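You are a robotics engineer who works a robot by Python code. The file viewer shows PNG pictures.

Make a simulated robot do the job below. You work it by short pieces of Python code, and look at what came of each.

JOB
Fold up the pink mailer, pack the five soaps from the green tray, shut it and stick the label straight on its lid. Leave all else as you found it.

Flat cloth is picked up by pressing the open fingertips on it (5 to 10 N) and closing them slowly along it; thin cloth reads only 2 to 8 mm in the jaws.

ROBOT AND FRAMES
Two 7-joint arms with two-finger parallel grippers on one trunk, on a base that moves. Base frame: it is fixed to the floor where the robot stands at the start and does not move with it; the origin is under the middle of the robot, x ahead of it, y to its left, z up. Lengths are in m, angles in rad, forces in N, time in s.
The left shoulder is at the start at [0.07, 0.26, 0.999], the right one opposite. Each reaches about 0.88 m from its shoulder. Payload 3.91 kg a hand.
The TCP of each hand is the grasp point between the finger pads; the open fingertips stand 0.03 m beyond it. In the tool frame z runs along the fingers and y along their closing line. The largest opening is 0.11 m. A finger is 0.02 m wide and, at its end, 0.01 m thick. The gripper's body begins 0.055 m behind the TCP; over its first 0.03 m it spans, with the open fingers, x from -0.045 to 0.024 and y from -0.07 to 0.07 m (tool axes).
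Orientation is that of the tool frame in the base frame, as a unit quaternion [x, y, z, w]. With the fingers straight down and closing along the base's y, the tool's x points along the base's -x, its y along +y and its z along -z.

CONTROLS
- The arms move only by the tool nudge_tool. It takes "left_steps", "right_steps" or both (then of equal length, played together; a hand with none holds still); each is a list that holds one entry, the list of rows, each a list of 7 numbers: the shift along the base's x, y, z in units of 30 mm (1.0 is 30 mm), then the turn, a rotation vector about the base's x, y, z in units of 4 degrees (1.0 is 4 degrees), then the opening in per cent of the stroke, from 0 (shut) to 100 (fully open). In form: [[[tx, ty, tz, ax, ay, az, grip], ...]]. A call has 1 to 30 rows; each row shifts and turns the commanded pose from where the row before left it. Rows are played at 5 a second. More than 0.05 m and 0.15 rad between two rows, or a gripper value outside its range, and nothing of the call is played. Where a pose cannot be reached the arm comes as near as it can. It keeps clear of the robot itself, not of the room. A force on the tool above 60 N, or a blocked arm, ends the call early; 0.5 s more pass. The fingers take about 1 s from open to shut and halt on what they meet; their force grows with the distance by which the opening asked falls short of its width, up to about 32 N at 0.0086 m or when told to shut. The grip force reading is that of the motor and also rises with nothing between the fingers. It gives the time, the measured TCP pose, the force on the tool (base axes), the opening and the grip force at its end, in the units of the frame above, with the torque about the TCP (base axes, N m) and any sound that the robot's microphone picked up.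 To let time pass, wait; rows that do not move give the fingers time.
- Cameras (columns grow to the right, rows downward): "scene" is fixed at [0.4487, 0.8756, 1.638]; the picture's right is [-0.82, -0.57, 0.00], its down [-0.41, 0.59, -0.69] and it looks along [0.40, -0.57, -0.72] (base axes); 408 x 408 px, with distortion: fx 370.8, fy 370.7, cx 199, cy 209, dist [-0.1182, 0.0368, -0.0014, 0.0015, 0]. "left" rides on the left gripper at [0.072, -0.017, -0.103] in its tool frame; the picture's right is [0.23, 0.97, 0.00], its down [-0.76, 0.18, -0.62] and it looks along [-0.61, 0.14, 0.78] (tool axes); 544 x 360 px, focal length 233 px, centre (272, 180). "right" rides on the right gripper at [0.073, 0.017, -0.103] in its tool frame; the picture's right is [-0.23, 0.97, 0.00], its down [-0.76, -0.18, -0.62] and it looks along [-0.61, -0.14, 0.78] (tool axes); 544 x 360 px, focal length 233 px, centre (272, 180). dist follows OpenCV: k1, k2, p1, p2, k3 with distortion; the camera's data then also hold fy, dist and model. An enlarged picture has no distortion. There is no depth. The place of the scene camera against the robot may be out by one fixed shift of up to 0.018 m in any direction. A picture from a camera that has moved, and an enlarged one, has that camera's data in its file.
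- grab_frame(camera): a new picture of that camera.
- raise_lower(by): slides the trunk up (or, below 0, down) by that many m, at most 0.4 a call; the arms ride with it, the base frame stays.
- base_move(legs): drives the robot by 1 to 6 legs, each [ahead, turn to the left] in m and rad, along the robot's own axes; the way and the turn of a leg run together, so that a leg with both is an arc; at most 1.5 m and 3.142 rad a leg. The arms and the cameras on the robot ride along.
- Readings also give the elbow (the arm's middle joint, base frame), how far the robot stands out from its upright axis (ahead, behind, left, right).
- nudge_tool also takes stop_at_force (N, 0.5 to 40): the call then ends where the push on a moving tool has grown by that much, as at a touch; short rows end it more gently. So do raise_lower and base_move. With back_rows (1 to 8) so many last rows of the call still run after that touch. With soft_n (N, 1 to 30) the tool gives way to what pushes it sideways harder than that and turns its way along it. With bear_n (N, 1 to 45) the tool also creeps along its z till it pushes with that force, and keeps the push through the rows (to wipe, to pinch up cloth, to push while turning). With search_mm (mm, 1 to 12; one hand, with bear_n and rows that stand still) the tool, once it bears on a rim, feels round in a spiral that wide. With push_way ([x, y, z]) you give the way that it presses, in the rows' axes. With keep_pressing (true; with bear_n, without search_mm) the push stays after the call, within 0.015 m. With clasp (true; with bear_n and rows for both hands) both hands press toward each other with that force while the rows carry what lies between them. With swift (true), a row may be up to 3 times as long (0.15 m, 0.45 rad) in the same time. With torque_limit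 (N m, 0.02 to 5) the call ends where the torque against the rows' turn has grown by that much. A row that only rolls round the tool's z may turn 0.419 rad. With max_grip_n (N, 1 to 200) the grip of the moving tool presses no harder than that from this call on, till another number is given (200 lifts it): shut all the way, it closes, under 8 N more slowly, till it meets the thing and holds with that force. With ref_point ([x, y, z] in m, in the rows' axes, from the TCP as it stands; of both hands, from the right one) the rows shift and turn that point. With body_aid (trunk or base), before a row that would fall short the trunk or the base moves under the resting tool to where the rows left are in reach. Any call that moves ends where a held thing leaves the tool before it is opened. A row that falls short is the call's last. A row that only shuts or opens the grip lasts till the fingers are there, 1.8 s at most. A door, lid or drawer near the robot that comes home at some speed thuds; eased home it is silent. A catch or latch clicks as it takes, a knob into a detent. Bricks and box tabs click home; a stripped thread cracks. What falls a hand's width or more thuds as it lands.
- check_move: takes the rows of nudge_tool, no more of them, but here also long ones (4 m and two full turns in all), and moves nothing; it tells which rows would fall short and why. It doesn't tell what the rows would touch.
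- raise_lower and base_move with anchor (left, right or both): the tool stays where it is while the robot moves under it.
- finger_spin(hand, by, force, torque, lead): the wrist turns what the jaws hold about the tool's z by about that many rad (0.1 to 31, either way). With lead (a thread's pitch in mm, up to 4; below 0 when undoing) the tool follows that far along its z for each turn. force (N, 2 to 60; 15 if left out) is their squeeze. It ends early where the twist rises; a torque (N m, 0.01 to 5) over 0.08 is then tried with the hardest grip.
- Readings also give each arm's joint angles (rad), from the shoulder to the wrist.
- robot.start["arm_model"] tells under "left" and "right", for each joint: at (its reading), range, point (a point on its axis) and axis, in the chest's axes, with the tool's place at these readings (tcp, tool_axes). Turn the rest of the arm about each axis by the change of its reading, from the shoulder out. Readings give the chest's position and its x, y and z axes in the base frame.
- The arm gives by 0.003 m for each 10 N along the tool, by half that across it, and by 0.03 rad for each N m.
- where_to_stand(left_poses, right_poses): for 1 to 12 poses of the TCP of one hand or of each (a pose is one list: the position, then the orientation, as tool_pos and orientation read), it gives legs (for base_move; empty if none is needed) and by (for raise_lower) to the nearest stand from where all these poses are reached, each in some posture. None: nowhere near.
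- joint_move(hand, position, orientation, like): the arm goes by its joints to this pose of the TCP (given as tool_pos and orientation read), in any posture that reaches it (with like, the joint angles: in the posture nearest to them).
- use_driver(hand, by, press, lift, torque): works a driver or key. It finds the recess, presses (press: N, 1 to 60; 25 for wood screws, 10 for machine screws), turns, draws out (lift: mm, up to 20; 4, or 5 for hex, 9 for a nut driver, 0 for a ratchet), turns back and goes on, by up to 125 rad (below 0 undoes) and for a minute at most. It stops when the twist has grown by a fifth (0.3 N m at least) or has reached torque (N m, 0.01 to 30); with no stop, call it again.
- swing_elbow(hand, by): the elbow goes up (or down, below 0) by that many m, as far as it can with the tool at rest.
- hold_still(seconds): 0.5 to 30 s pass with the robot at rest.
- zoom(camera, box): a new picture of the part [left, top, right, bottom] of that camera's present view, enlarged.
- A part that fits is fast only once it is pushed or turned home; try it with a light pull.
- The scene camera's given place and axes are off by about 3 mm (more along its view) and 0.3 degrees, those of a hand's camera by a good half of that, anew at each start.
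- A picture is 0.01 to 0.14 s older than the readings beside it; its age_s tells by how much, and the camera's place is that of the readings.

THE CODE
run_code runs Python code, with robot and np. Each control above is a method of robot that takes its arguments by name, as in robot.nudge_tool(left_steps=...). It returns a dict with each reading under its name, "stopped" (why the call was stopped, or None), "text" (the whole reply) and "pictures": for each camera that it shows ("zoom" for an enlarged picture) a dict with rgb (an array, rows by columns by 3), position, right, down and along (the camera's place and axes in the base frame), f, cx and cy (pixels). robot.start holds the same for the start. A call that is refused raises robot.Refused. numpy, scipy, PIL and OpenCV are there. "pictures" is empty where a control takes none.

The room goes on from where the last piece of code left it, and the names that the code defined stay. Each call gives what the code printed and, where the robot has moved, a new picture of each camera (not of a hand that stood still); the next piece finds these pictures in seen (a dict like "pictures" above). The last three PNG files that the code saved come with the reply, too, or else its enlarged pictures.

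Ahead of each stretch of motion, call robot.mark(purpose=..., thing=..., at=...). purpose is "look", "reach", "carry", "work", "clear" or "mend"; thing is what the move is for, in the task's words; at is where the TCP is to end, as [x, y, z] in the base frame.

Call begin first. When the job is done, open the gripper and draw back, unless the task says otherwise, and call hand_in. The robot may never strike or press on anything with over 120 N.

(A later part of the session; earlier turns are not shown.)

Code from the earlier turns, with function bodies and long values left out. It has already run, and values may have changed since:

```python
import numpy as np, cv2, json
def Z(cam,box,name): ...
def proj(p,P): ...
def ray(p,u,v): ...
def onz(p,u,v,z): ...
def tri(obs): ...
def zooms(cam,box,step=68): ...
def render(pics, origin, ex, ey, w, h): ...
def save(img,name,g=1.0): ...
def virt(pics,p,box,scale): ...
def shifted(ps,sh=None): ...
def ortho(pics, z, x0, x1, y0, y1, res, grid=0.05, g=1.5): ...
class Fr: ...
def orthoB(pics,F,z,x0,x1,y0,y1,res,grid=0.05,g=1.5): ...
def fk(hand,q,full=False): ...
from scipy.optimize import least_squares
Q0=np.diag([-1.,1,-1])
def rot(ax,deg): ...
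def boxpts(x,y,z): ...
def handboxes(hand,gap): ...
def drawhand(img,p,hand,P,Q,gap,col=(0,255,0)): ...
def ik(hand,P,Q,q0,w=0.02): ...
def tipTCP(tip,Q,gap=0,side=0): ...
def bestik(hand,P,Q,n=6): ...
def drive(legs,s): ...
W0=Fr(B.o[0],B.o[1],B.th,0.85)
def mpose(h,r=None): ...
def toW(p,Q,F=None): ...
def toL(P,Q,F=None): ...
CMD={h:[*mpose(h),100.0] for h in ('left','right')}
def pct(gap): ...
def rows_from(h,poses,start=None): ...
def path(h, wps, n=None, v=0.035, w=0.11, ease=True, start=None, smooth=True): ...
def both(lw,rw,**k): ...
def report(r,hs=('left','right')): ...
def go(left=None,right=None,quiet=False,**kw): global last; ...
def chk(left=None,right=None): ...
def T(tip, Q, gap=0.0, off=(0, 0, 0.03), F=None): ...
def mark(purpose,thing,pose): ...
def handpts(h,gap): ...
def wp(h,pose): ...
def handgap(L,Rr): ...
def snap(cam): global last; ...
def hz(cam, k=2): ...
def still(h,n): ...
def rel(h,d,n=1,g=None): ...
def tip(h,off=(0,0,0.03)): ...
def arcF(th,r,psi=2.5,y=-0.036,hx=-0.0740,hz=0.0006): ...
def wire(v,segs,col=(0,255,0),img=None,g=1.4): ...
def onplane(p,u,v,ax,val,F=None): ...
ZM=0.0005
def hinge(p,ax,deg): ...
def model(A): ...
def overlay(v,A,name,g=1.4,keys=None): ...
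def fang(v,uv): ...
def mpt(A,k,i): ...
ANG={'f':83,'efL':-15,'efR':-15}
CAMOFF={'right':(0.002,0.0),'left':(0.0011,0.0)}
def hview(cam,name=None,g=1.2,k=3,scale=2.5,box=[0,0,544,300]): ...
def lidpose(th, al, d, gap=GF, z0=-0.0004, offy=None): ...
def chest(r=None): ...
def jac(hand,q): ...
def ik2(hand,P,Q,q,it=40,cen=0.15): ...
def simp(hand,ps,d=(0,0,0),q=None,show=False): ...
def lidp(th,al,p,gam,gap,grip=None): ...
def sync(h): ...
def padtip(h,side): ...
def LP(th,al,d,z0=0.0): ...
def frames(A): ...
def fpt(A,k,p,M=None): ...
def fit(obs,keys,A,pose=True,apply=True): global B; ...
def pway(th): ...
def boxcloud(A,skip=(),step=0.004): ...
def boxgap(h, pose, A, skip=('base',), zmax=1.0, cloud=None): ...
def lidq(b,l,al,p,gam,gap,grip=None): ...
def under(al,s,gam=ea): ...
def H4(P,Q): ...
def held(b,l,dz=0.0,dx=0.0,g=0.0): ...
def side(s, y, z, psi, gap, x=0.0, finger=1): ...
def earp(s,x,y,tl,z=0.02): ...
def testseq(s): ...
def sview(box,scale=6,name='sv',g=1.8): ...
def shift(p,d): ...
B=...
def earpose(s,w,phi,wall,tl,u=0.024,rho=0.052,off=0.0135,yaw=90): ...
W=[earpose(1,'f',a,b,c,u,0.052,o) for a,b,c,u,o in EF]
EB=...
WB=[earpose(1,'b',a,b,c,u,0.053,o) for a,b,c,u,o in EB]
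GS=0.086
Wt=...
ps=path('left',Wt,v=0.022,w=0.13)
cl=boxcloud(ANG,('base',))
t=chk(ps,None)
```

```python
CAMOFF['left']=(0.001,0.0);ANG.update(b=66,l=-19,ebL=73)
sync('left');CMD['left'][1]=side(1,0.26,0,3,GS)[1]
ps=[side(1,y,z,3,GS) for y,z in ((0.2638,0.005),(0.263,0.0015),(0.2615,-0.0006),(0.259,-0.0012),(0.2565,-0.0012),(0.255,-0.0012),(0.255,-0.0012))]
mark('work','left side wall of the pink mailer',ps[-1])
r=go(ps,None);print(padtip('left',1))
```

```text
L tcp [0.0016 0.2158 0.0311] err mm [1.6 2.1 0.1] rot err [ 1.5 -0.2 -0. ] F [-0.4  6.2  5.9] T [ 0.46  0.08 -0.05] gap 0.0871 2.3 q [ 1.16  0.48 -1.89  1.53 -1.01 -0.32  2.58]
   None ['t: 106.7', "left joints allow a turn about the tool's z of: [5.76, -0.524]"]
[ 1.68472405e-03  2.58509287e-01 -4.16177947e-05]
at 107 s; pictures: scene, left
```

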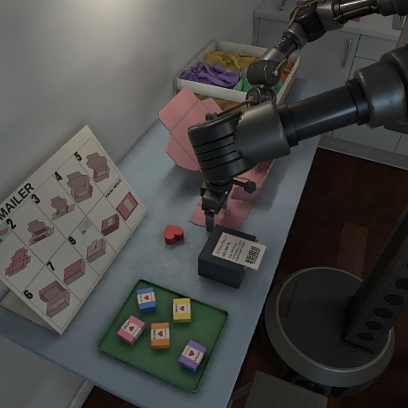

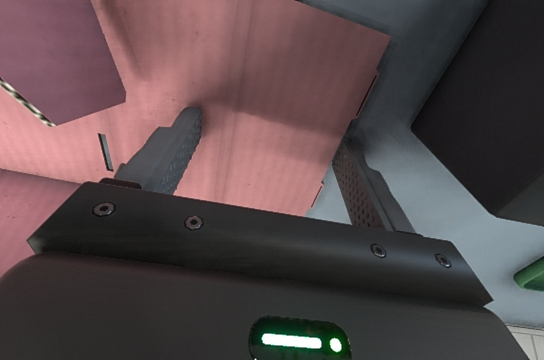

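```python
def sarc(s,th,r_,psi,gap,x=0.0,z0=0.0):
    t=np.radians(th);return side(s,0.115+r_*np.cos(t),z0+r_*np.sin(t),psi,gap,x)
ps=[side(1,0.2545,-0.0003,3,GS),side(1,0.254,0.0,3,GS),side(1,0.254,0.0,3,GS)]+[sarc(1,t,0.139-t*0.00004,3+t*0.9,GS) for t in (1.5,4,8,12.5,17,21,24,24)]
cl=None;print([boxgap('left',p,ANG,skip=('base','oL','sL','iL'))[0] for p in ps[3::2]]);t=chk(ps,None)
pw=B.R@np.array([0,-np.cos(0.2),-np.sin(0.2)])
mark('work','left side wall of the pink mailer',ps[-1])
r=go(ps,None,bear_n=5.5,push_way=[float(v) for v in pw],keep_pressing=True);print(padtip('left',1))
vs=sview([140,120,300,235],7,'a');vl=hview('left')
```

```text
[23, 25, 26, 40]
every row is in reach
L tcp [0.0004 0.2107 0.0986] err mm [ 0.4 -3.8 -2.7] rot err [ 0.8 -0.1  0.2] F [0.5 5.6 2.5] T [ 0.33 -0.05 -0.03] gap 0.0867 2.1 q [ 1.16  0.74 -1.74  1.72 -0.83 -0.1   2.42]
   None ['t: 109.2', "left joints allow a turn about the tool's z of: [5.585, -0.698]"]
[0.00038019 0.23826775 0.0536651 ]
at 109 s; pictures: scene, left, a.png, left.png
```

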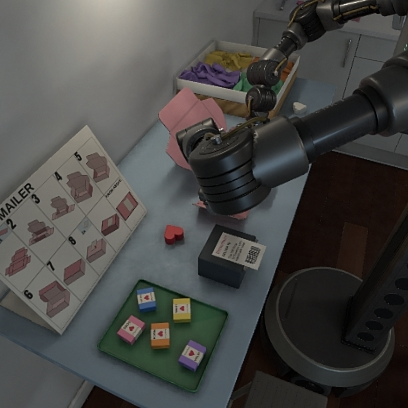

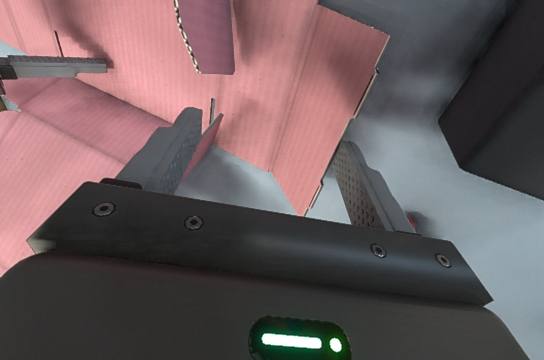

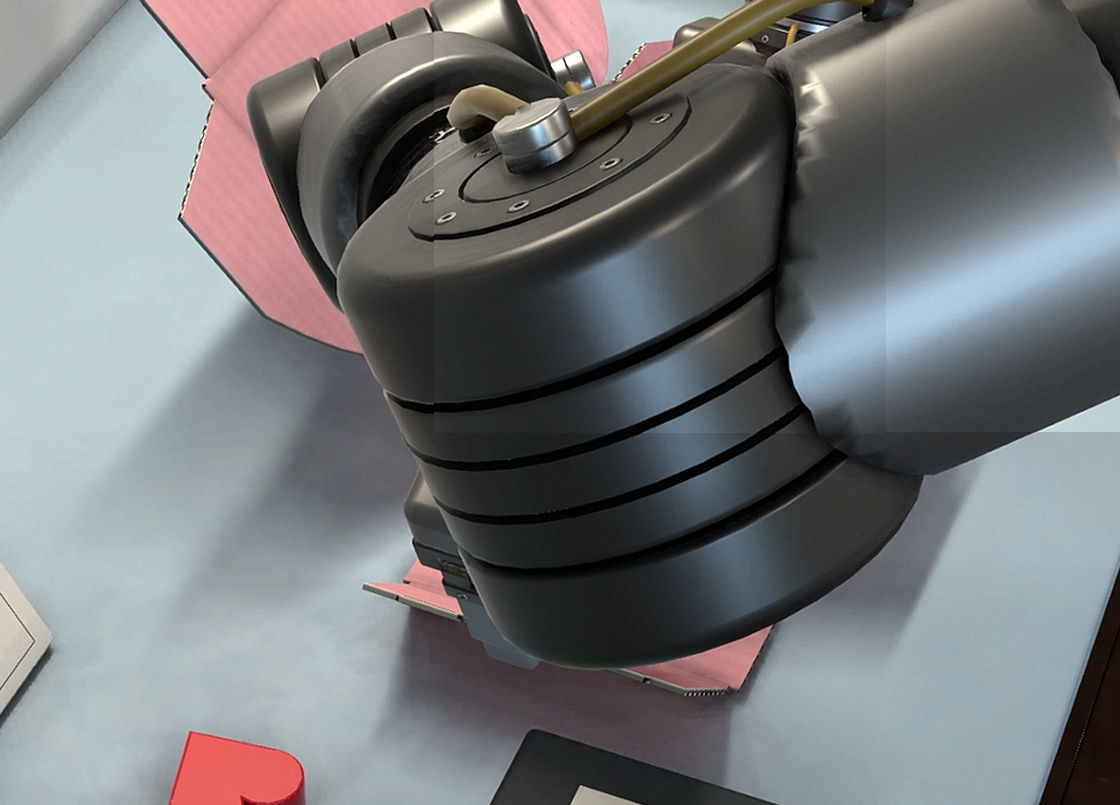

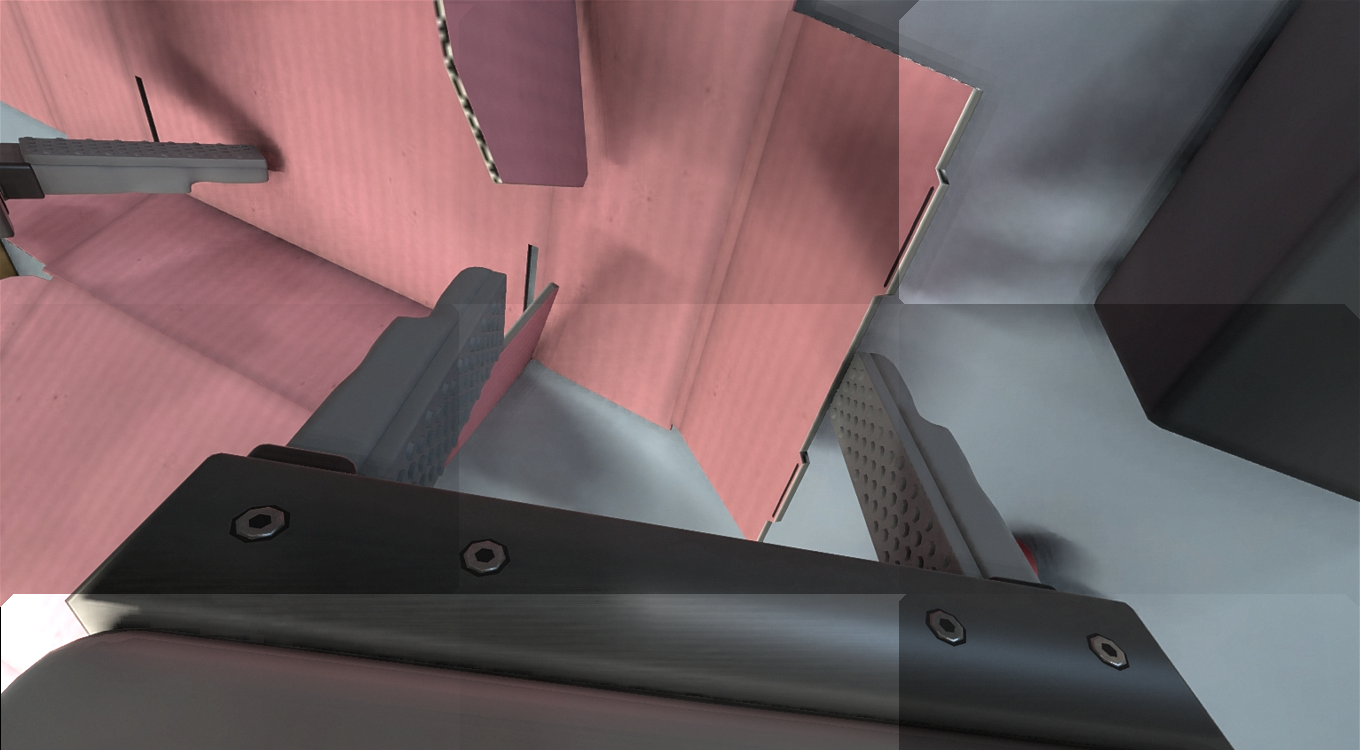

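```python
obs=[(vl,(670,428),'oL',(0.075,0.184)),(vl,(975,88),'iL',(-0.068,0.2575)),(vl,(795,12),'iL',(-0.071,0.191)),(vl,(531,280),'base',(0.039,0.1087)),(vl,(147,110),'base',(0.039,-0.1087)),(vl,(679,431),'iL',(0.071,0.191)),
(vs,(364,582),'iL',(0.068,0.2575)),(vs,(686,688),'iL',(-0.068,0.2575)),(vl,(586,181),'efL',(-0.081,0.181,-0.001)),(vl,(558,286),'ebL',(0.081,0.181,-0.001)),(vl,(500,182),'efL',(-0.1255,0.181,-0.001))]
ANG.update(oL=6,sL=18,iL=18)
fit(obs,['oL','sL','iL','efL','ebL'],ANG,pose=False);overlay(vl,ANG,'b')
p=padtip('left',1);print((np.linalg.inv(frames(ANG)['iL'])@np.r_[p,1])[:3].round(4))
z=robot.zoom(camera='left',box=[300,125,375,175])
```

```text
pose [-0. -0.  0.] {'oL': np.float64(1.8), 'sL': np.float64(49.1), 'iL': np.float64(-8.2), 'efL': np.float64(71.4), 'ebL': np.float64(70.0)} res mm [ 0.8  1.6 -2.5  2.5 -0.   4.1  1.2  3.9  5.3  8.3 -0.9  1.  -0.1  1.1
  0.4  0.3 -0.7  4.  -0.9  1.2  1.1  2. ]
[4.000e-04 2.586e-01 1.000e-04]
at 109 s; pictures: b.png
```

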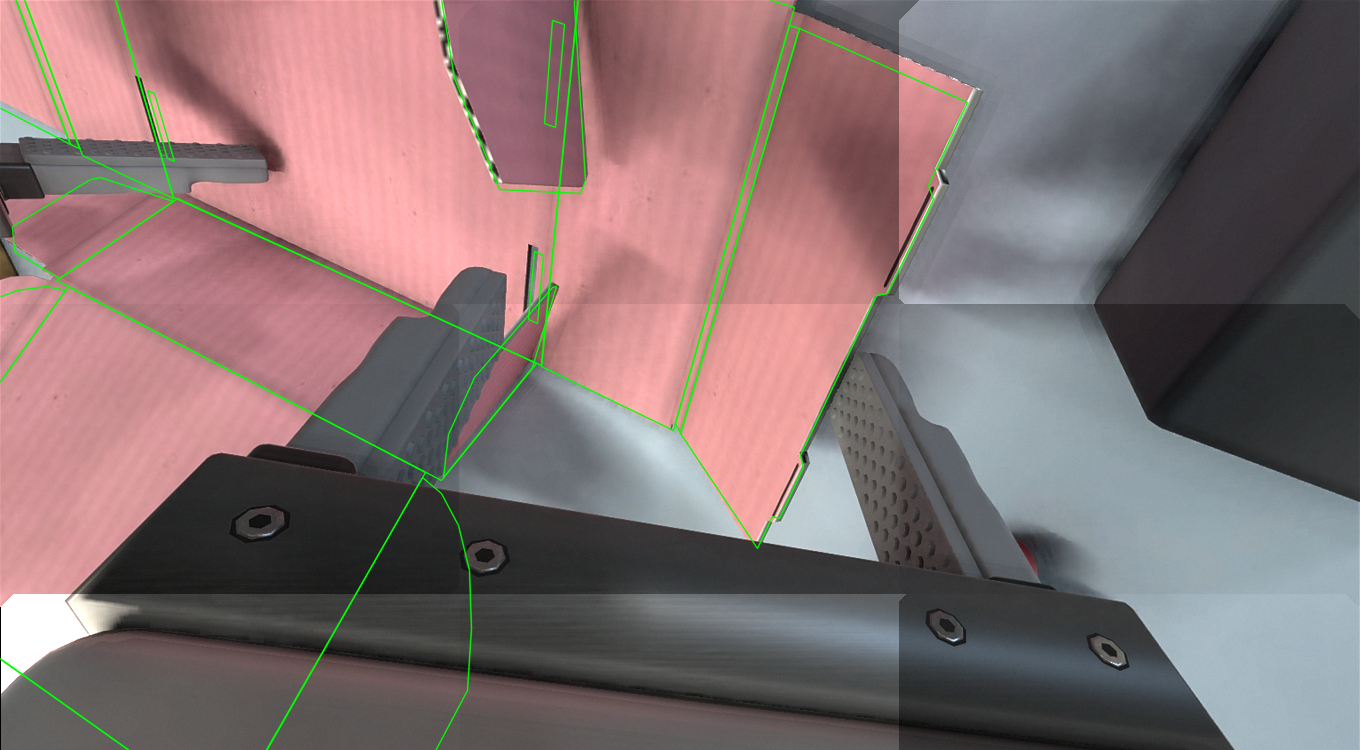

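```python
v=hview('left','c',k=6,scale=10,box=[305,120,385,185],g=1.8)
```

```text
at 109 s; pictures: c.png
```

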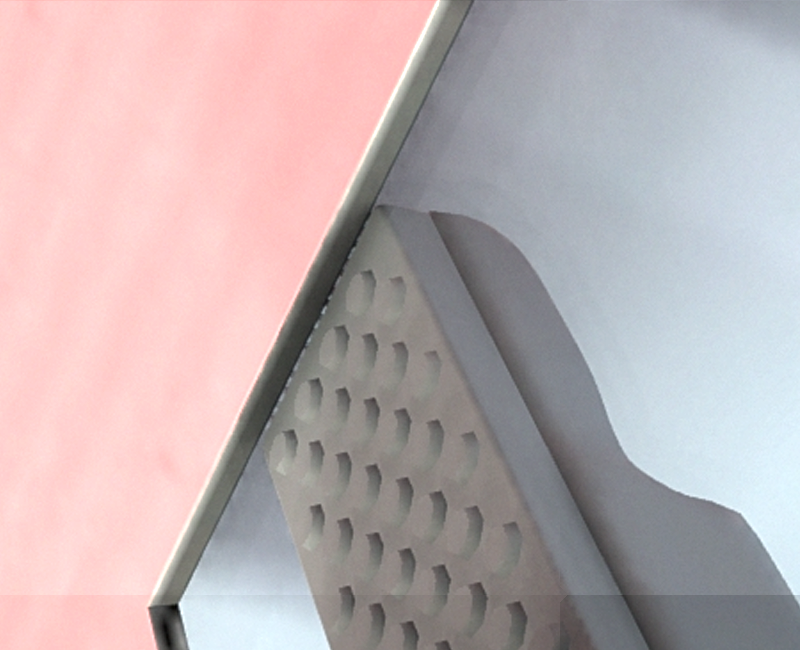

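```python
sync('left');CMD['left'][1]=side(1,0.2,0,24.6,GS)[1]
ps=[sarc(1,t,r_,psi,GS) for t,r_,psi in ((23.8,0.1335,31),(24.5,0.1320,38),(27,0.1300,43),(32,0.127,45),(38,0.124,44),(44,0.120,42),(48,0.117,40))]
print([boxgap('left',p,dict(ANG,oL=25,sL=15,iL=15),skip=('base','oL','sL','iL'))[0] for p in ps[::2]],[round(wp('left',p)[(W0.l(wp('left',p))[:,1]>0.27)][:,2].min()-0.85,3) for p in ps]);t=chk(ps,None)
mark('work','left side wall of the pink mailer',ps[-1])
r=go(ps,None);print(padtip('left',1))
vl=hview('left');vs=sview([140,120,300,235],7,'a')
```

```text
[44, 61, 70, 65] [np.float64(0.106), np.float64(0.097), np.float64(0.097), np.float64(0.11), np.float64(0.131), np.float64(0.164), np.float64(0.186)]
every row is in reach
L tcp [-0.0019  0.1785  0.1377] err mm [-1.9 -1.2  0.1] rot err [ 0.3 -0.1 -0. ] F [0.8 2.1 0.5] T [ 0.1   0.   -0.05] gap 0.0866 0.2 q [ 1.09  0.81 -1.63  1.76 -0.7   0.08  2.37]
   None ['t: 111.1', "left joints allow a turn about the tool's z of: [5.585, -0.698]"]
[-0.00176567  0.1925884   0.08695387]
at 111 s; pictures: scene, left, left.png, a.png
```

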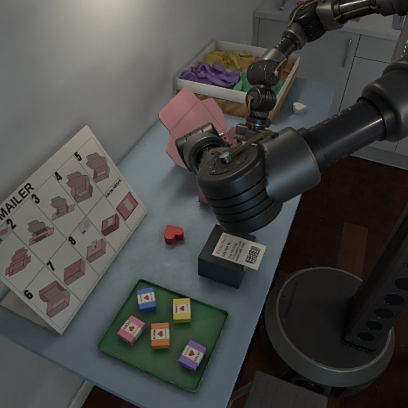

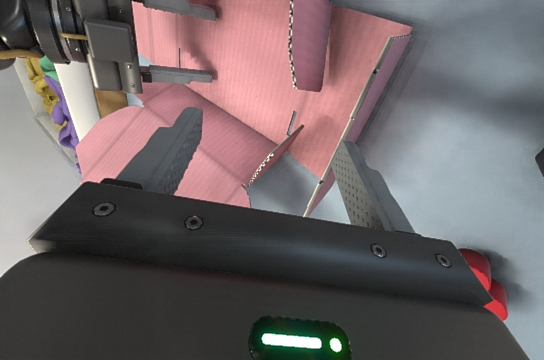

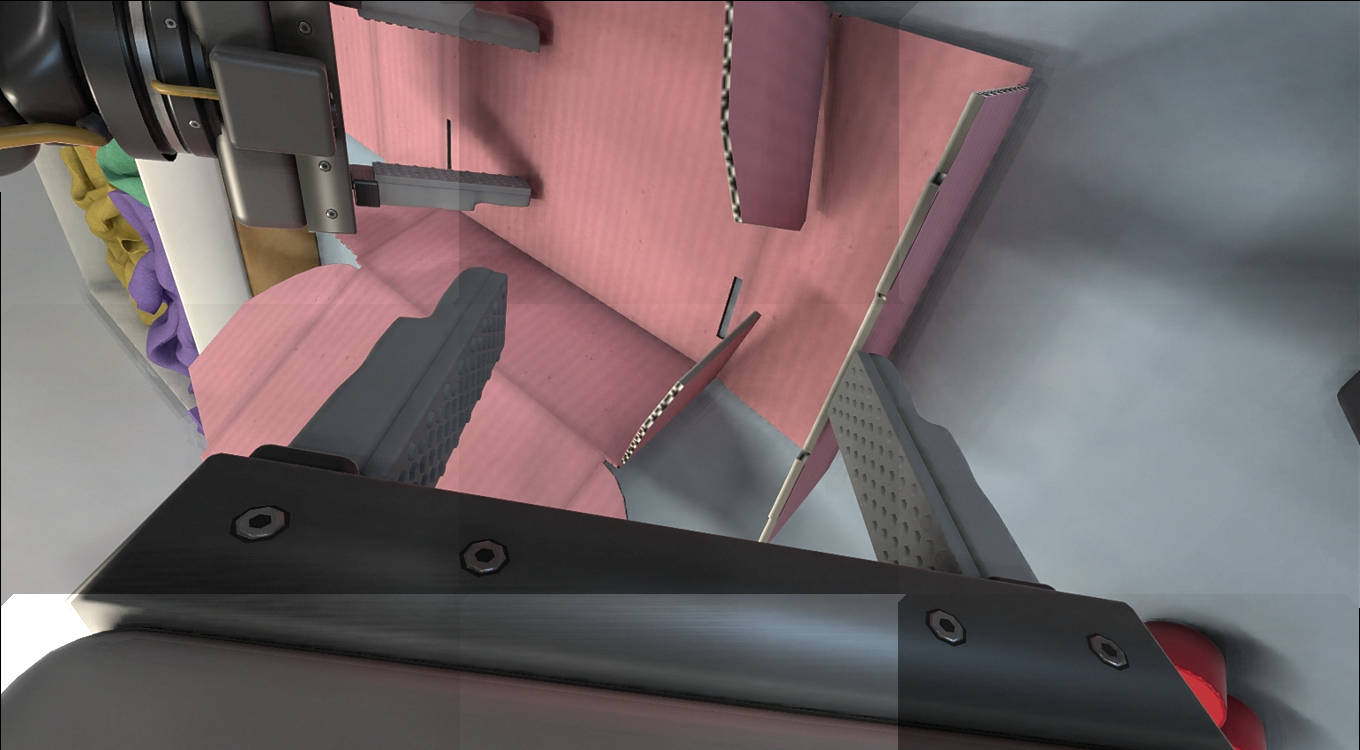

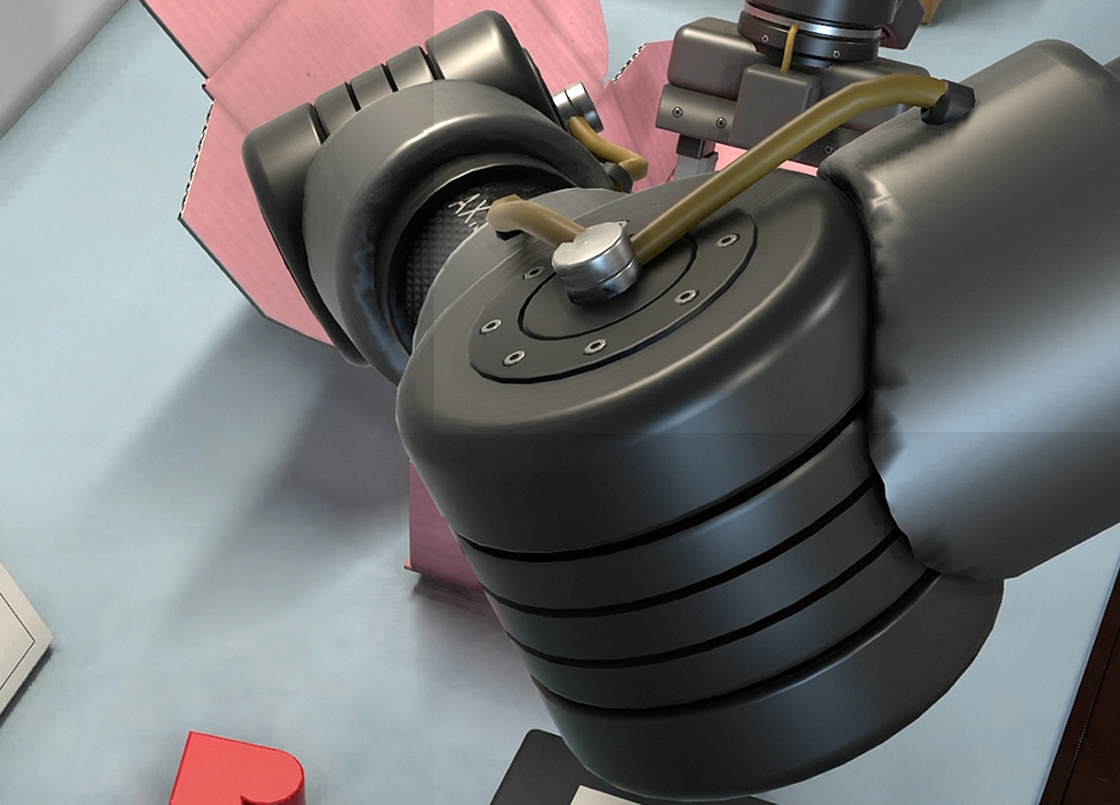

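```python
def wallpt(s,o,be,d,off=0.0014):
    n='L' if s>0 else 'R'
    p=fpt({'o'+n:o,'s'+n:be/2,'i'+n:be/2},'i'+n,(0,s*(0.191+d),ZM-off));return s*p[1],p[2]
def wpose(s,o,be,d,psi,gap,finger=1,x=0.0,dy=0.0,dz=0.0):
    y,z=wallpt(s,o,be,d);return side(s,y+dy,z+dz,psi,gap,x,finger)
print(wallpt(1,14,66,0.064),wallpt(1,4,50,0.038),wallpt(1,85,45,0.038))
W=[side(1,0.200,0.068,40,GS),wpose(1,4,52,0.040,40,GS)]
ps=path('left',W,v=0.011,ease=False)
W2=[wpose(1,o,be,0.038,psi,g,dy=-0.002) for o,be,psi,g in ((12,50,39,GS),(25,48,37,GS),(40,46,34,GS),(55,45,31,0.075),(70,45,28,0.06),(85,45,25,0.05))]
ps+=path('left',W2,v=0.017,start=ps[-1])
print(len(ps),[round(handgap(p,CMD['right']),3) for p in ps[::3]],[round(wp('left',p)[(W0.l(wp('left',p))[:,1]>0.27)][:,2].min()-0.85,3) for p in ps[:7]]);t=chk(ps,None)
mark('work','left side wall of the pink mailer',ps[-1])
if t.startswith('every'):
    r=go(ps,None);print(padtip('left',1));ANG.update(oL=85,sL=22,iL=22,efL=85,ebL=85)
    vl=hview('left');vs=sview([140,120,300,235],7,'a');vr=hview('right')
```

```text
(np.float64(0.19921660785838186), np.float64(0.08509667545175888)) (np.float64(0.2134227207971426), np.float64(0.03862661046310757)) (np.float64(0.09555533870533653), np.float64(0.10592304431565033))
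15 [np.float64(0.159), np.float64(0.169), np.float64(0.159), np.float64(0.126), np.float64(0.09)] [np.float64(0.172), np.float64(0.159), np.float64(0.146), np.float64(0.117), np.float64(0.104), np.float64(0.115), np.float64(0.158)]
every row is in reach
L tcp [-0.0003  0.0811  0.1439] err mm [-0.3 -2.4  0.2] rot err [-0.1  0.  -0. ] F [0.2 0.4 0.5] T [ 0.02 -0.02  0.01] gap 0.0505 0.0 q [ 1.21  0.48 -1.68  1.77 -0.94 -0.2   2.71]
   None ['t: 114.8', "left joints allow a turn about the tool's z of: [5.934, -0.349]"]
[-0.0003591   0.09130481  0.10603026]
at 115 s; pictures: scene, left, left.png, a.png, right.png
```

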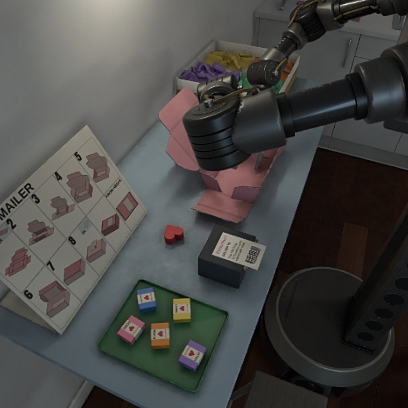

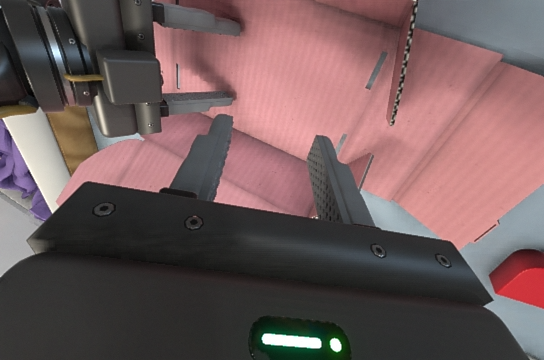

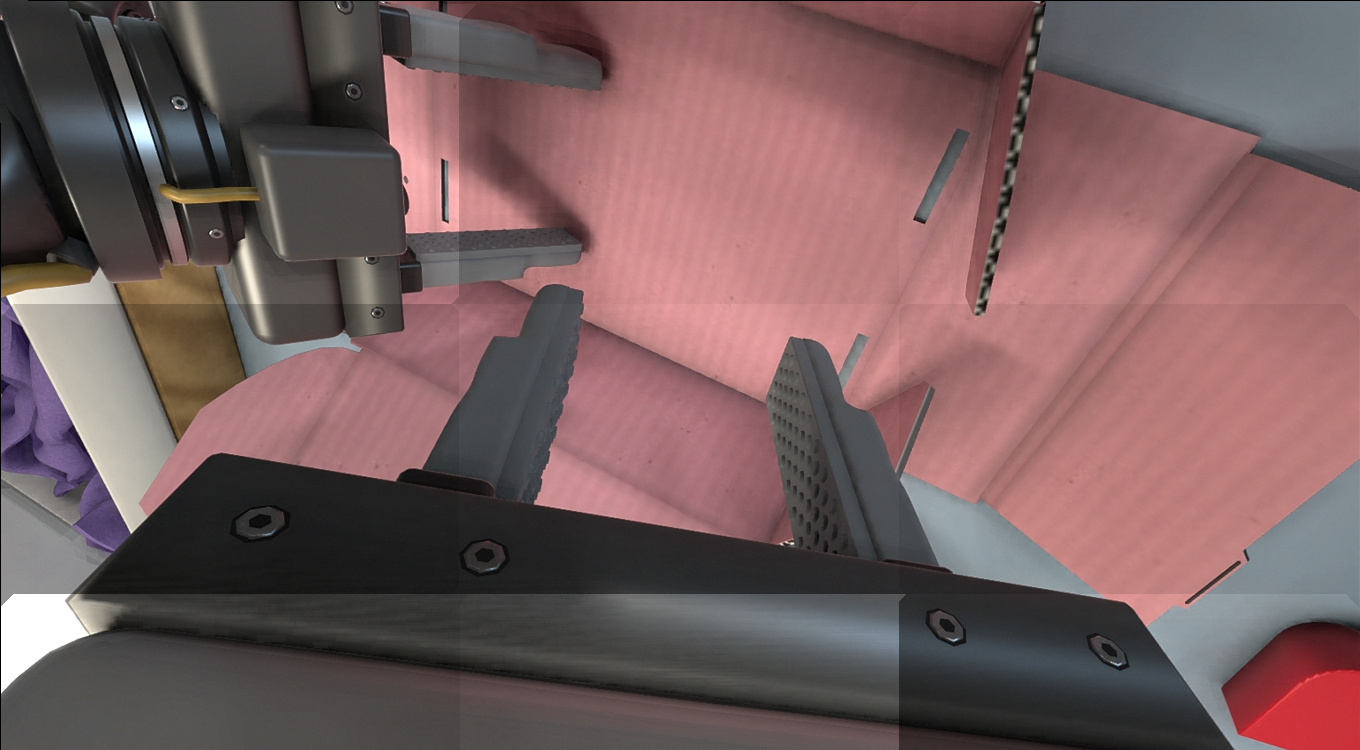

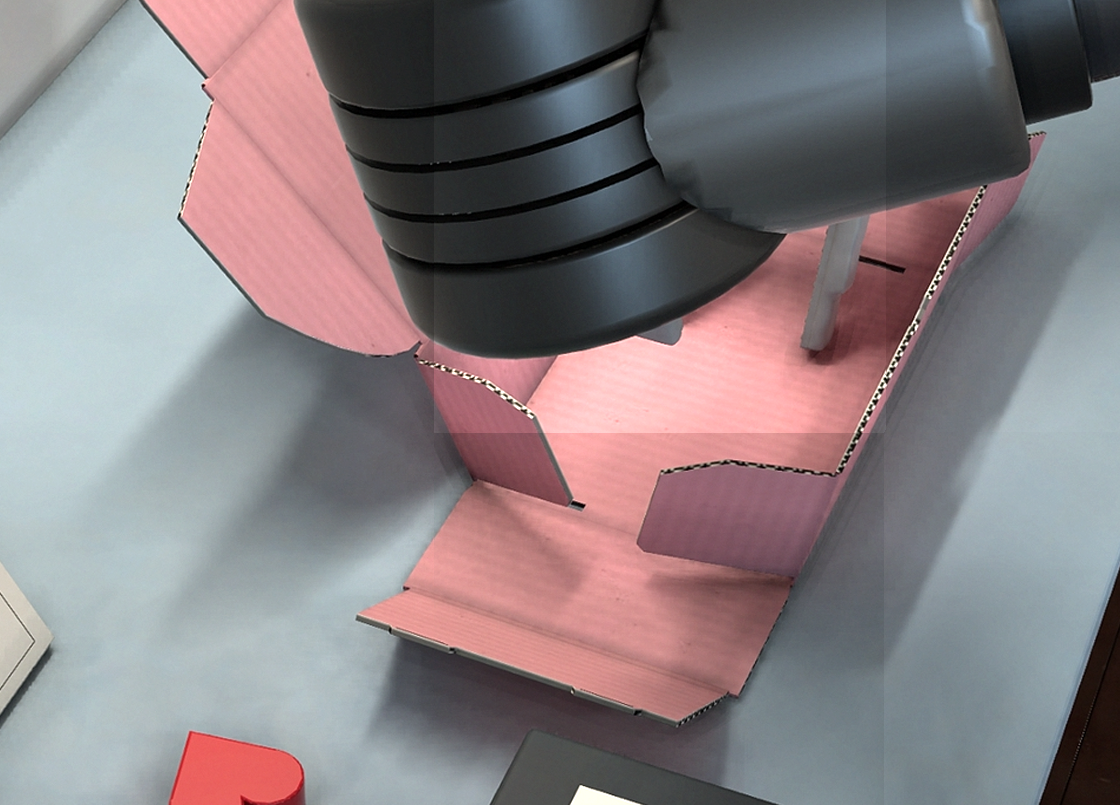

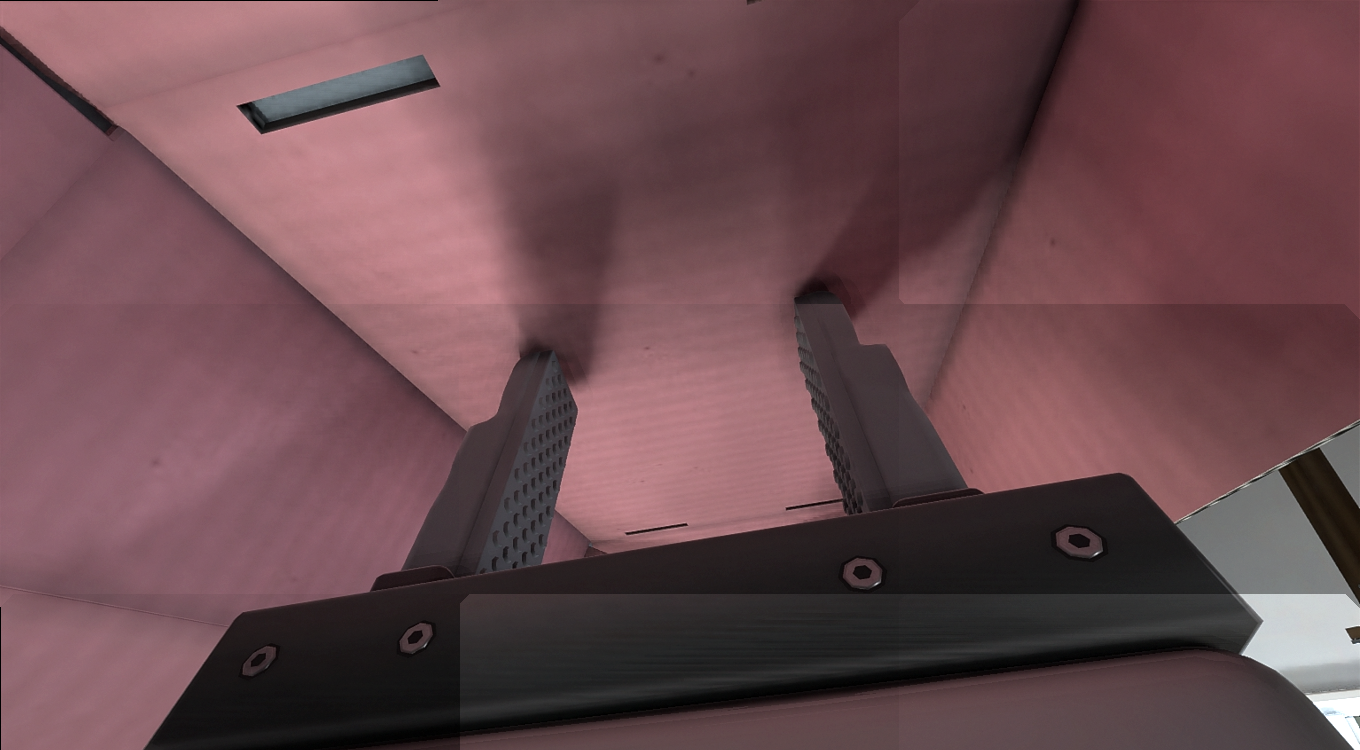

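```python
obs=[(vl,(941,176),'base',(-0.039,0.1087)),(vl,(445,191),'base',(0.039,-0.1087)),(vl,(1259,137),'oL',(-0.075,0.184)),(vl,(978,502),'oL',(0.075,0.184)),(vs,(404,587),'oL',(0.075,0.184)),(vs,(739,696),'oL',(-0.075,0.184)),(vs,(882,264),'base',(-0.039,-0.1087)),
(vs,(358,616),'iL',(0.068,0.2575)),(vs,(678,722),'iL',(-0.068,0.2575)),(vl,(1213,583),'iL',(0.039,0.2575)),(vl,(980,313),'efL',(-0.1255,0.181,0.0005)),(vs,(661,472),'efL',(-0.1255,0.181,0.0005)),(vs,(536,416),'ebL',(0.1255,0.181,0.0005)),(vl,(932,385),'ebL',(0.081,0.181,0.0005))]
ANG.update(oL=1,sL=15,iL=15,efL=72,ebL=72)
fit(obs,['oL','sL','efL','ebL'],ANG);overlay(vl,ANG,'b');overlay(vs,ANG,'a')
print(fpt(ANG,'iL',(0,0.2575,-0.001)))
```

```text
pose [-4.27 -0.04 -0.8 ] {'oL': np.float64(0.3), 'sL': np.float64(20.1), 'efL': np.float64(71.4), 'ebL': np.float64(68.4)} res mm [ 1.1  1.6  1.7 -0.2  0.7  1.5 -1.4  1.3  1.3 -0.8  0.6 -0.1 -2.   0.2
  0.5  0.1  0.5  0.8 -2.2 -0.9 -0.1  0.1  2.3  0.2  1.3  1.3  0.3 -0.1]
[0.         0.24560262 0.0406504 ]
at 115 s; pictures: b.png, a.png
```

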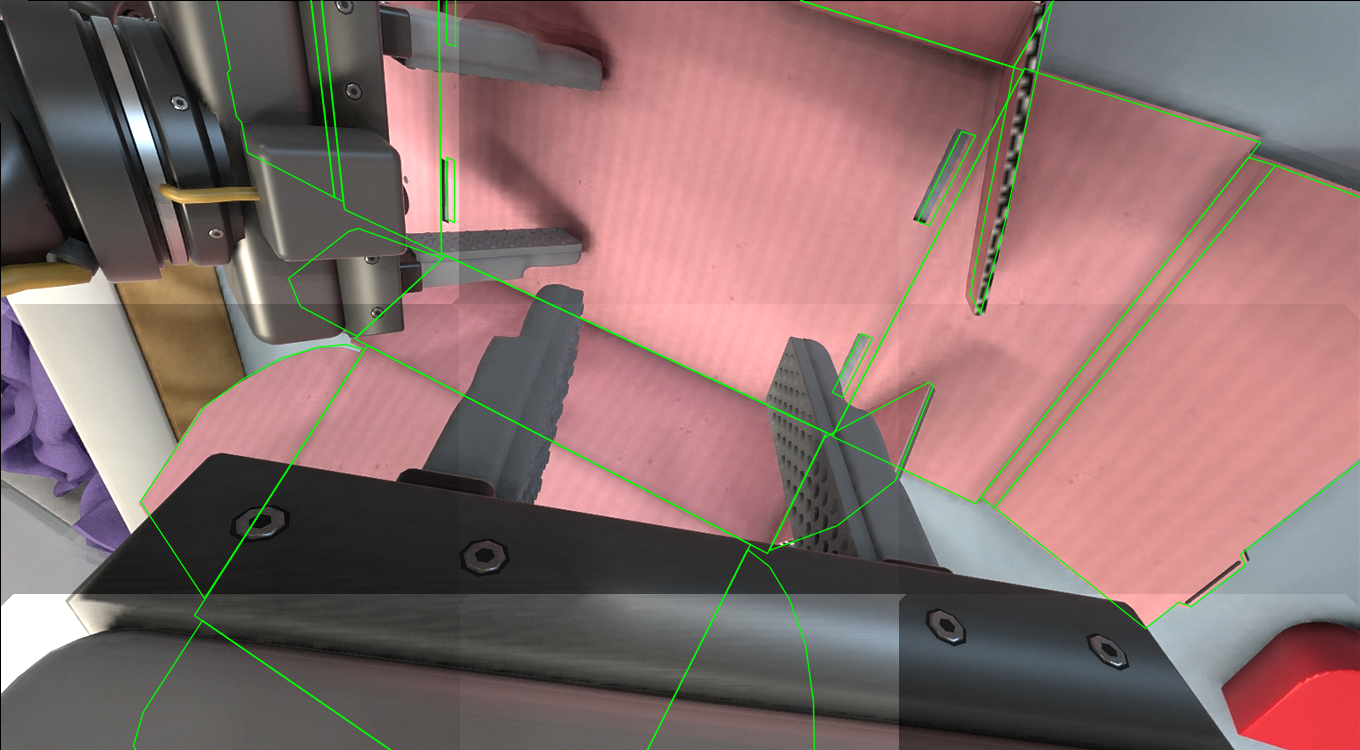

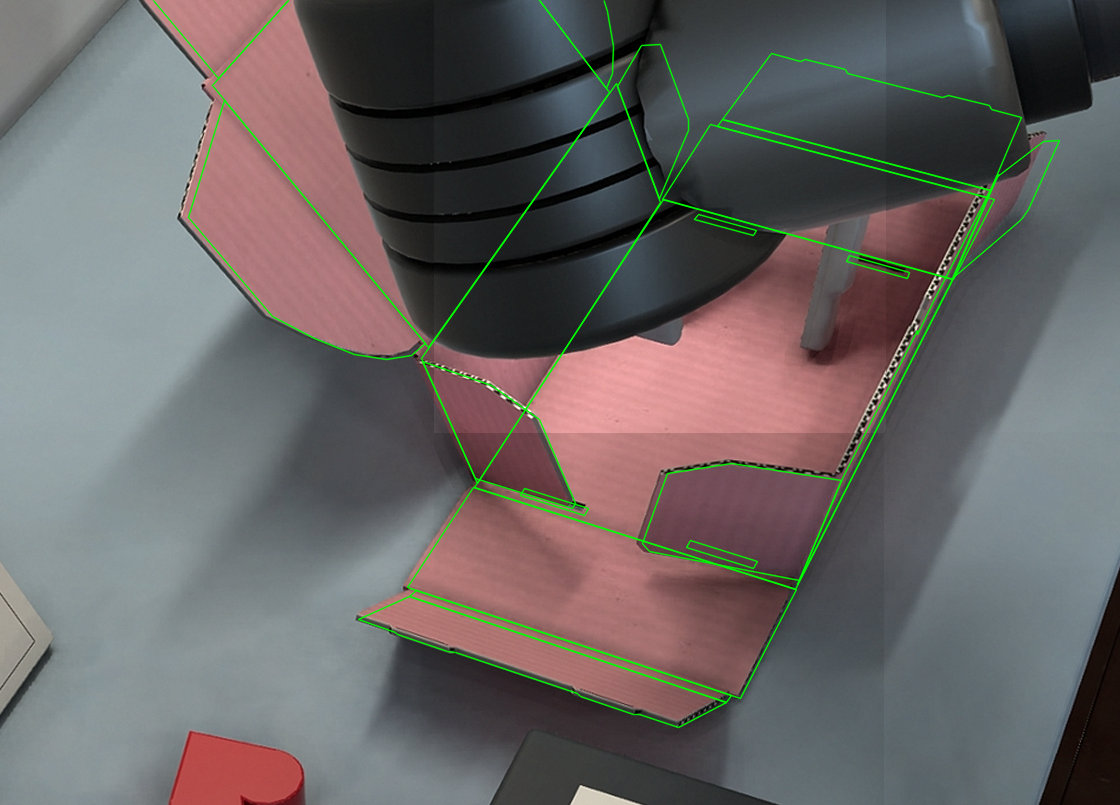

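```python
B=Fr(*B.w([0.0038,0.0,0])[:2],B.th+np.radians(0.8),0.85)
ANG.update(oL=0,sL=18,iL=17,efL=72,ebL=70)
XS=0.016
W=[side(1,0.19,0.10,30,0.07,0.008),side(1,0.256,0.066,36,GS,XS),side(1,0.256,0.043,38,GS,XS),side(1,0.238,0.026,38,GS,XS),side(1,0.222,0.018,38,GS,XS)]
ps=path('left',W,v=0.024)
def lowL(p):
    q=wp('left',p);l=W0.l(q);m=(l[:,1]>0.275)&(l[:,0]<0.015)
    return round(l[m][:,2].min(),3) if m.any() else None
cl=boxcloud(ANG,('base',));print([boxgap('left',p,ANG,cloud=cl)[0] for p in ps],[lowL(p) for p in ps])
ps2=[sarc(1,t,0.107,psi,GS,XS) for t,psi in ((14,38),(21,38),(29,37),(37,36),(45,35),(51,34),(54,33))]
t=chk(ps+ps2,None)
if t.startswith('every'):
    mark('mend','left side wall of the pink mailer',ps2[-1])
    r=go(ps+ps2,None);print(padtip('left',1))
    vl=hview('left')
```

```text
[42, 35, 42, 56, 59, 39, 27, 12, 6, 0, -4] [None, None, np.float64(0.309), np.float64(0.268), np.float64(0.21), np.float64(0.216), np.float64(0.193), np.float64(0.171), np.float64(0.155), np.float64(0.145), np.float64(0.142)]
every row is in reach
L tcp [0.0157 0.1573 0.1349] err mm [-0.3 -0.9 -0.2] rot err [0.1 0.1 0.1] F [-0.9  1.1  0.1] T [0.07 0.05 0.  ] gap 0.0869 1.1 q [ 1.16  0.7  -1.66  1.73 -0.8  -0.01  2.46]
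   None ['t: 118.9', "left joints allow a turn about the tool's z of: [5.76, -0.524]"]
[0.01552873 0.17745033 0.08611404]
at 119 s; pictures: scene, left, left.png
```

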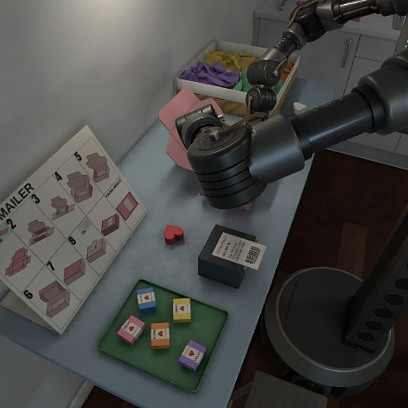

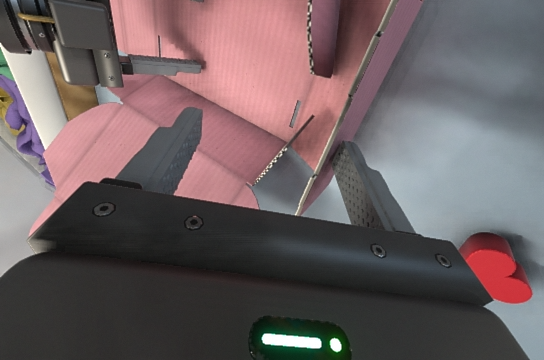

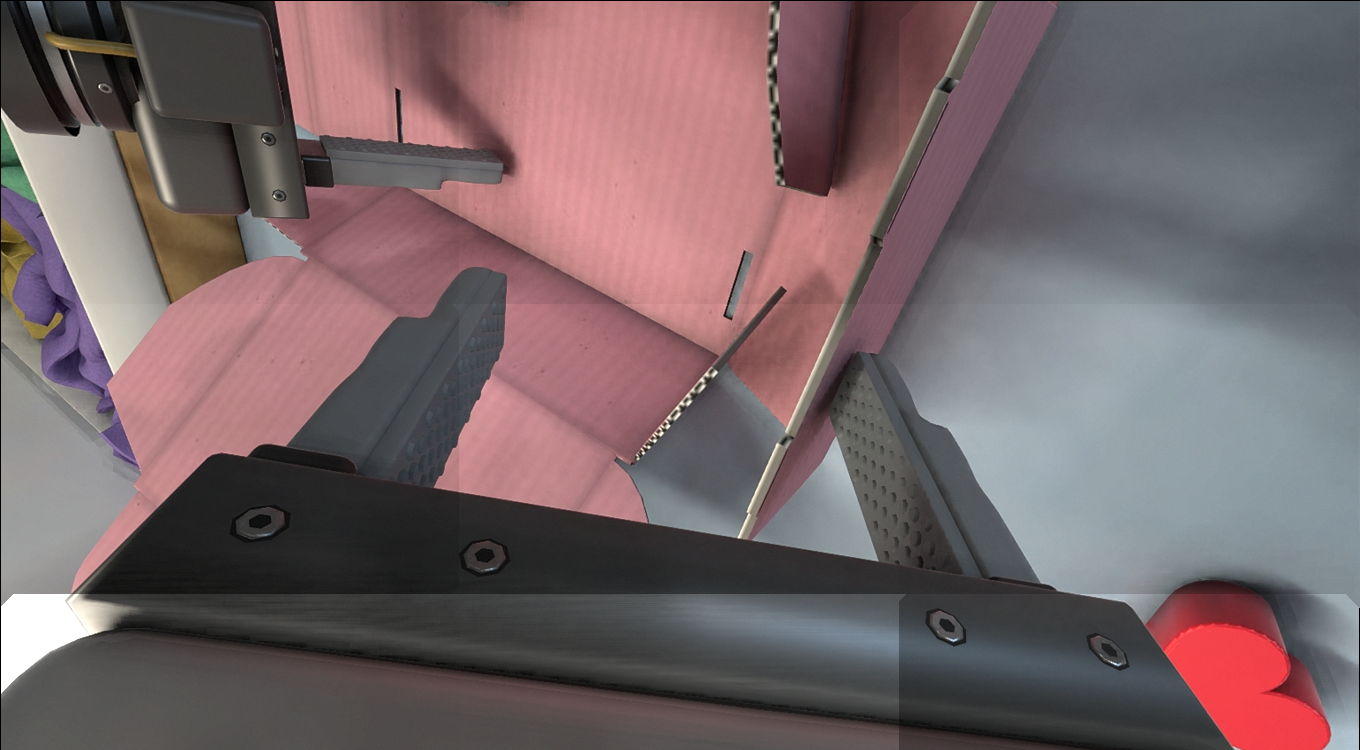

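```python
vs=sview([170,150,280,240],9,'a')
def fitL(obs,keys,A,n='L'):
    # strip creases share the bend equally
    def un(x):
        A2=dict(A);A2.update({k:x[i] for i,k in enumerate(keys)})
        if 'be' in keys: A2['s'+n]=A2['i'+n]=A2['be']/2
        return A2
    def f(x):
        A2=un(x);M=frames(A2);o=[]
        for v,uv,k,p in obs:
            X=B.w(fpt(A2,k,p,M));z=(X-v['position'])@v['along'];o+=list((proj(v,X)[0]-uv)*z/v['f']*1000)
        return np.array(o)
    s=least_squares(f,[A.get(k,50) for k in keys]);A.update(un(s.x));print({k:round(float(A[k]),1) for k in keys},s.fun.round(1))
obs=[(vl,(877,242),'iL',(0.026,0.2575,0.0005)),(vl,(786,440),'iL',(0.026,0.2575,0.0005))]
obs=[(vl,(877,242),'iL',(-0.026,0.2575,0.0005)),(vl,(786,440),'iL',(0.026,0.2575,0.0005)),(vl,(946,86),'iL',(-0.052,0.2575,0.0005)),(vl,(822,462),'oL',(0.075,0.184,-0.0005)),(vl,(1057,3),'oL',(-0.075,0.184,-0.0005))]
ANG.update(oL=25,be=65);fitL(obs,['oL','be'],ANG);overlay(vl,ANG,'b')
p=padtip('left',1);print((np.linalg.inv(frames(ANG)['iL'])@np.r_[p,1])[:3].round(4))
```

```text
{'oL': 27.8, 'be': 66.6} [-0.3  0.3  0.5  0.3 -1.2  2.4  0.6  0.2 -0.2 -0.5]
[ 0.0155  0.2383 -0.0012]
at 119 s; pictures: a.png, b.png
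```

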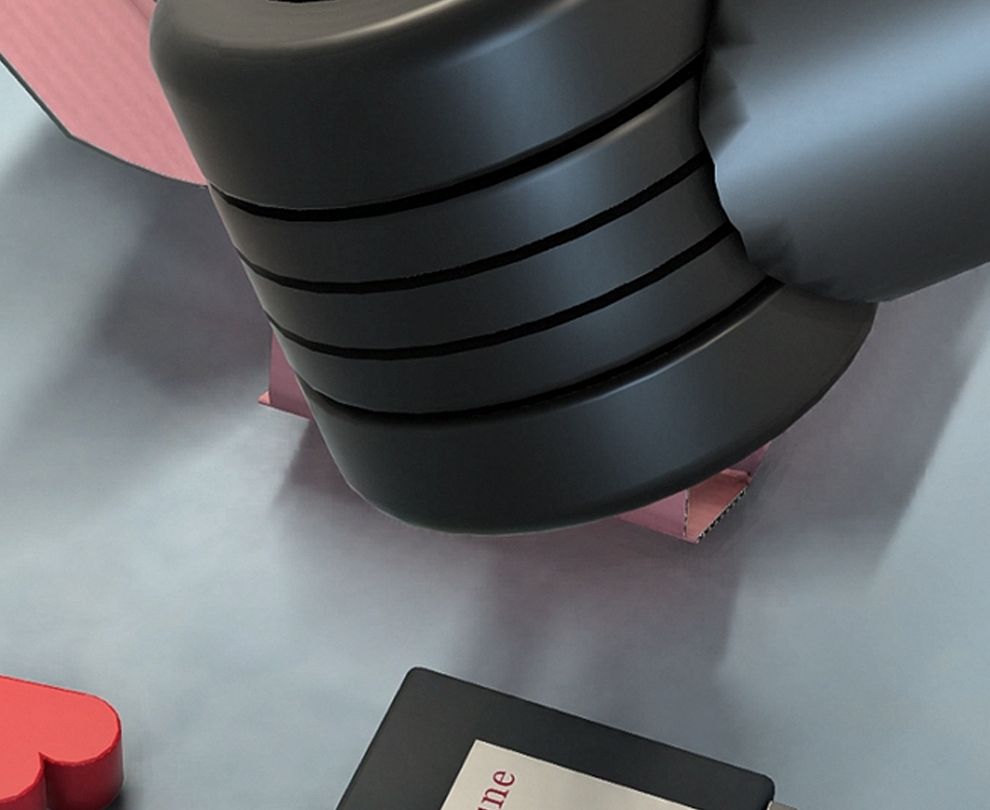

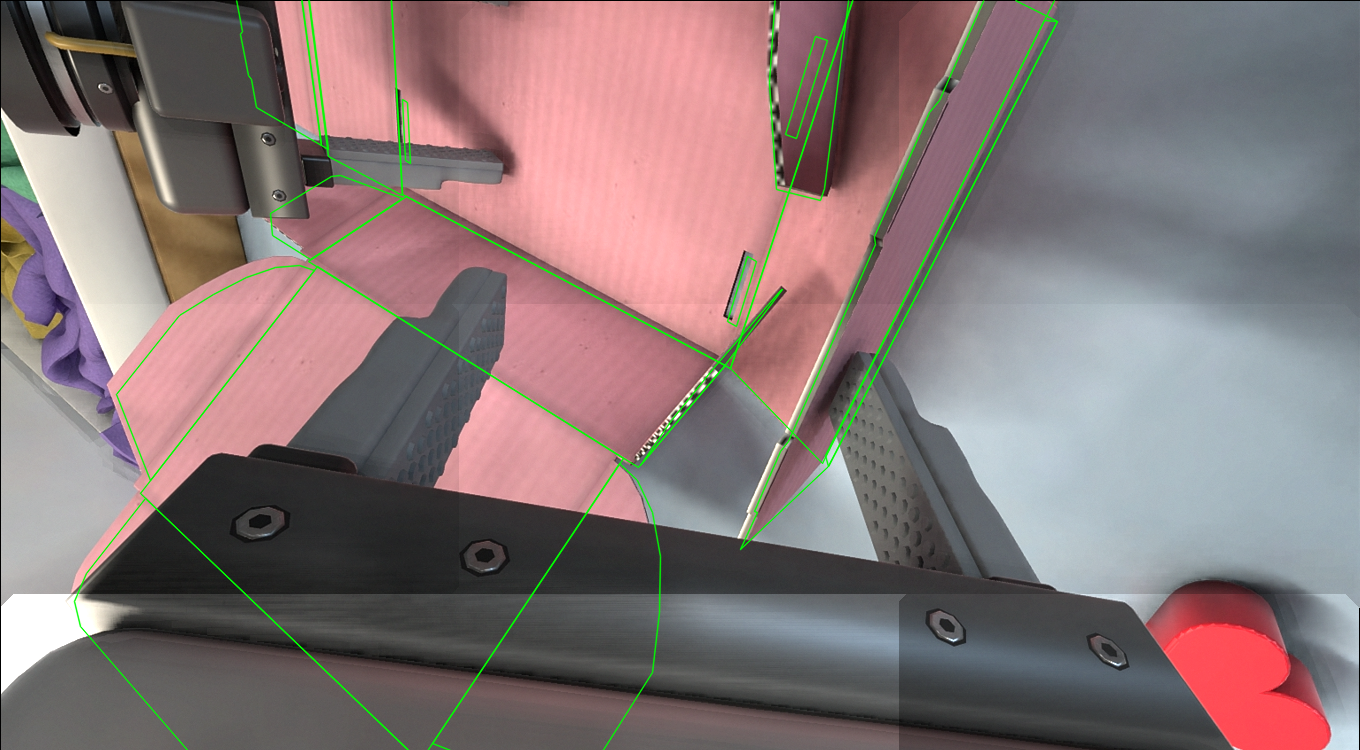

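```python
ps=[sarc(1,t,r_,psi,g,x) for t,r_,psi,g,x in ((59,0.1066,33,GS,0.015),(67,0.106,33,GS,0.013),(75,0.1054,33,0.08,0.011),(83,0.1048,33,0.07,0.009),(90,0.1044,32,0.06,0.008),(94,0.104,32,0.055,0.008))]
t=chk(ps,None);print([round(handgap(p,CMD['right']),3) for p in ps])
if t.startswith('every'):
    mark('work','left side wall of the pink mailer',ps[-1])
    r=go(ps,None);print(padtip('left',1))
    vl=hview('left');vs=sview([170,140,290,240],9,'a');ANG.update(oL=67,sL=34,iL=34);overlay(vl,ANG,'b')
```

```text
every row is in reach
[np.float64(0.126), np.float64(0.115), np.float64(0.106), np.float64(0.1), np.float64(0.093), np.float64(0.089)]
L tcp [0.0082 0.0994 0.1449] err mm [ 0.2 -0.9  1.1] rot err [ 0.1  0.1 -0.1] F [1.2 1.  2.7] T [ 0.05 -0.03 -0.02] gap 0.0555 0.1 q [ 1.18  0.58 -1.66  1.76 -0.83 -0.11  2.59]
   None ['t: 120.4', "left joints allow a turn about the tool's z of: [5.76, -0.524]"]
[0.00815587 0.10710734 0.10476054]
at 120 s; pictures: scene, left, left.png, a.png, b.png
```

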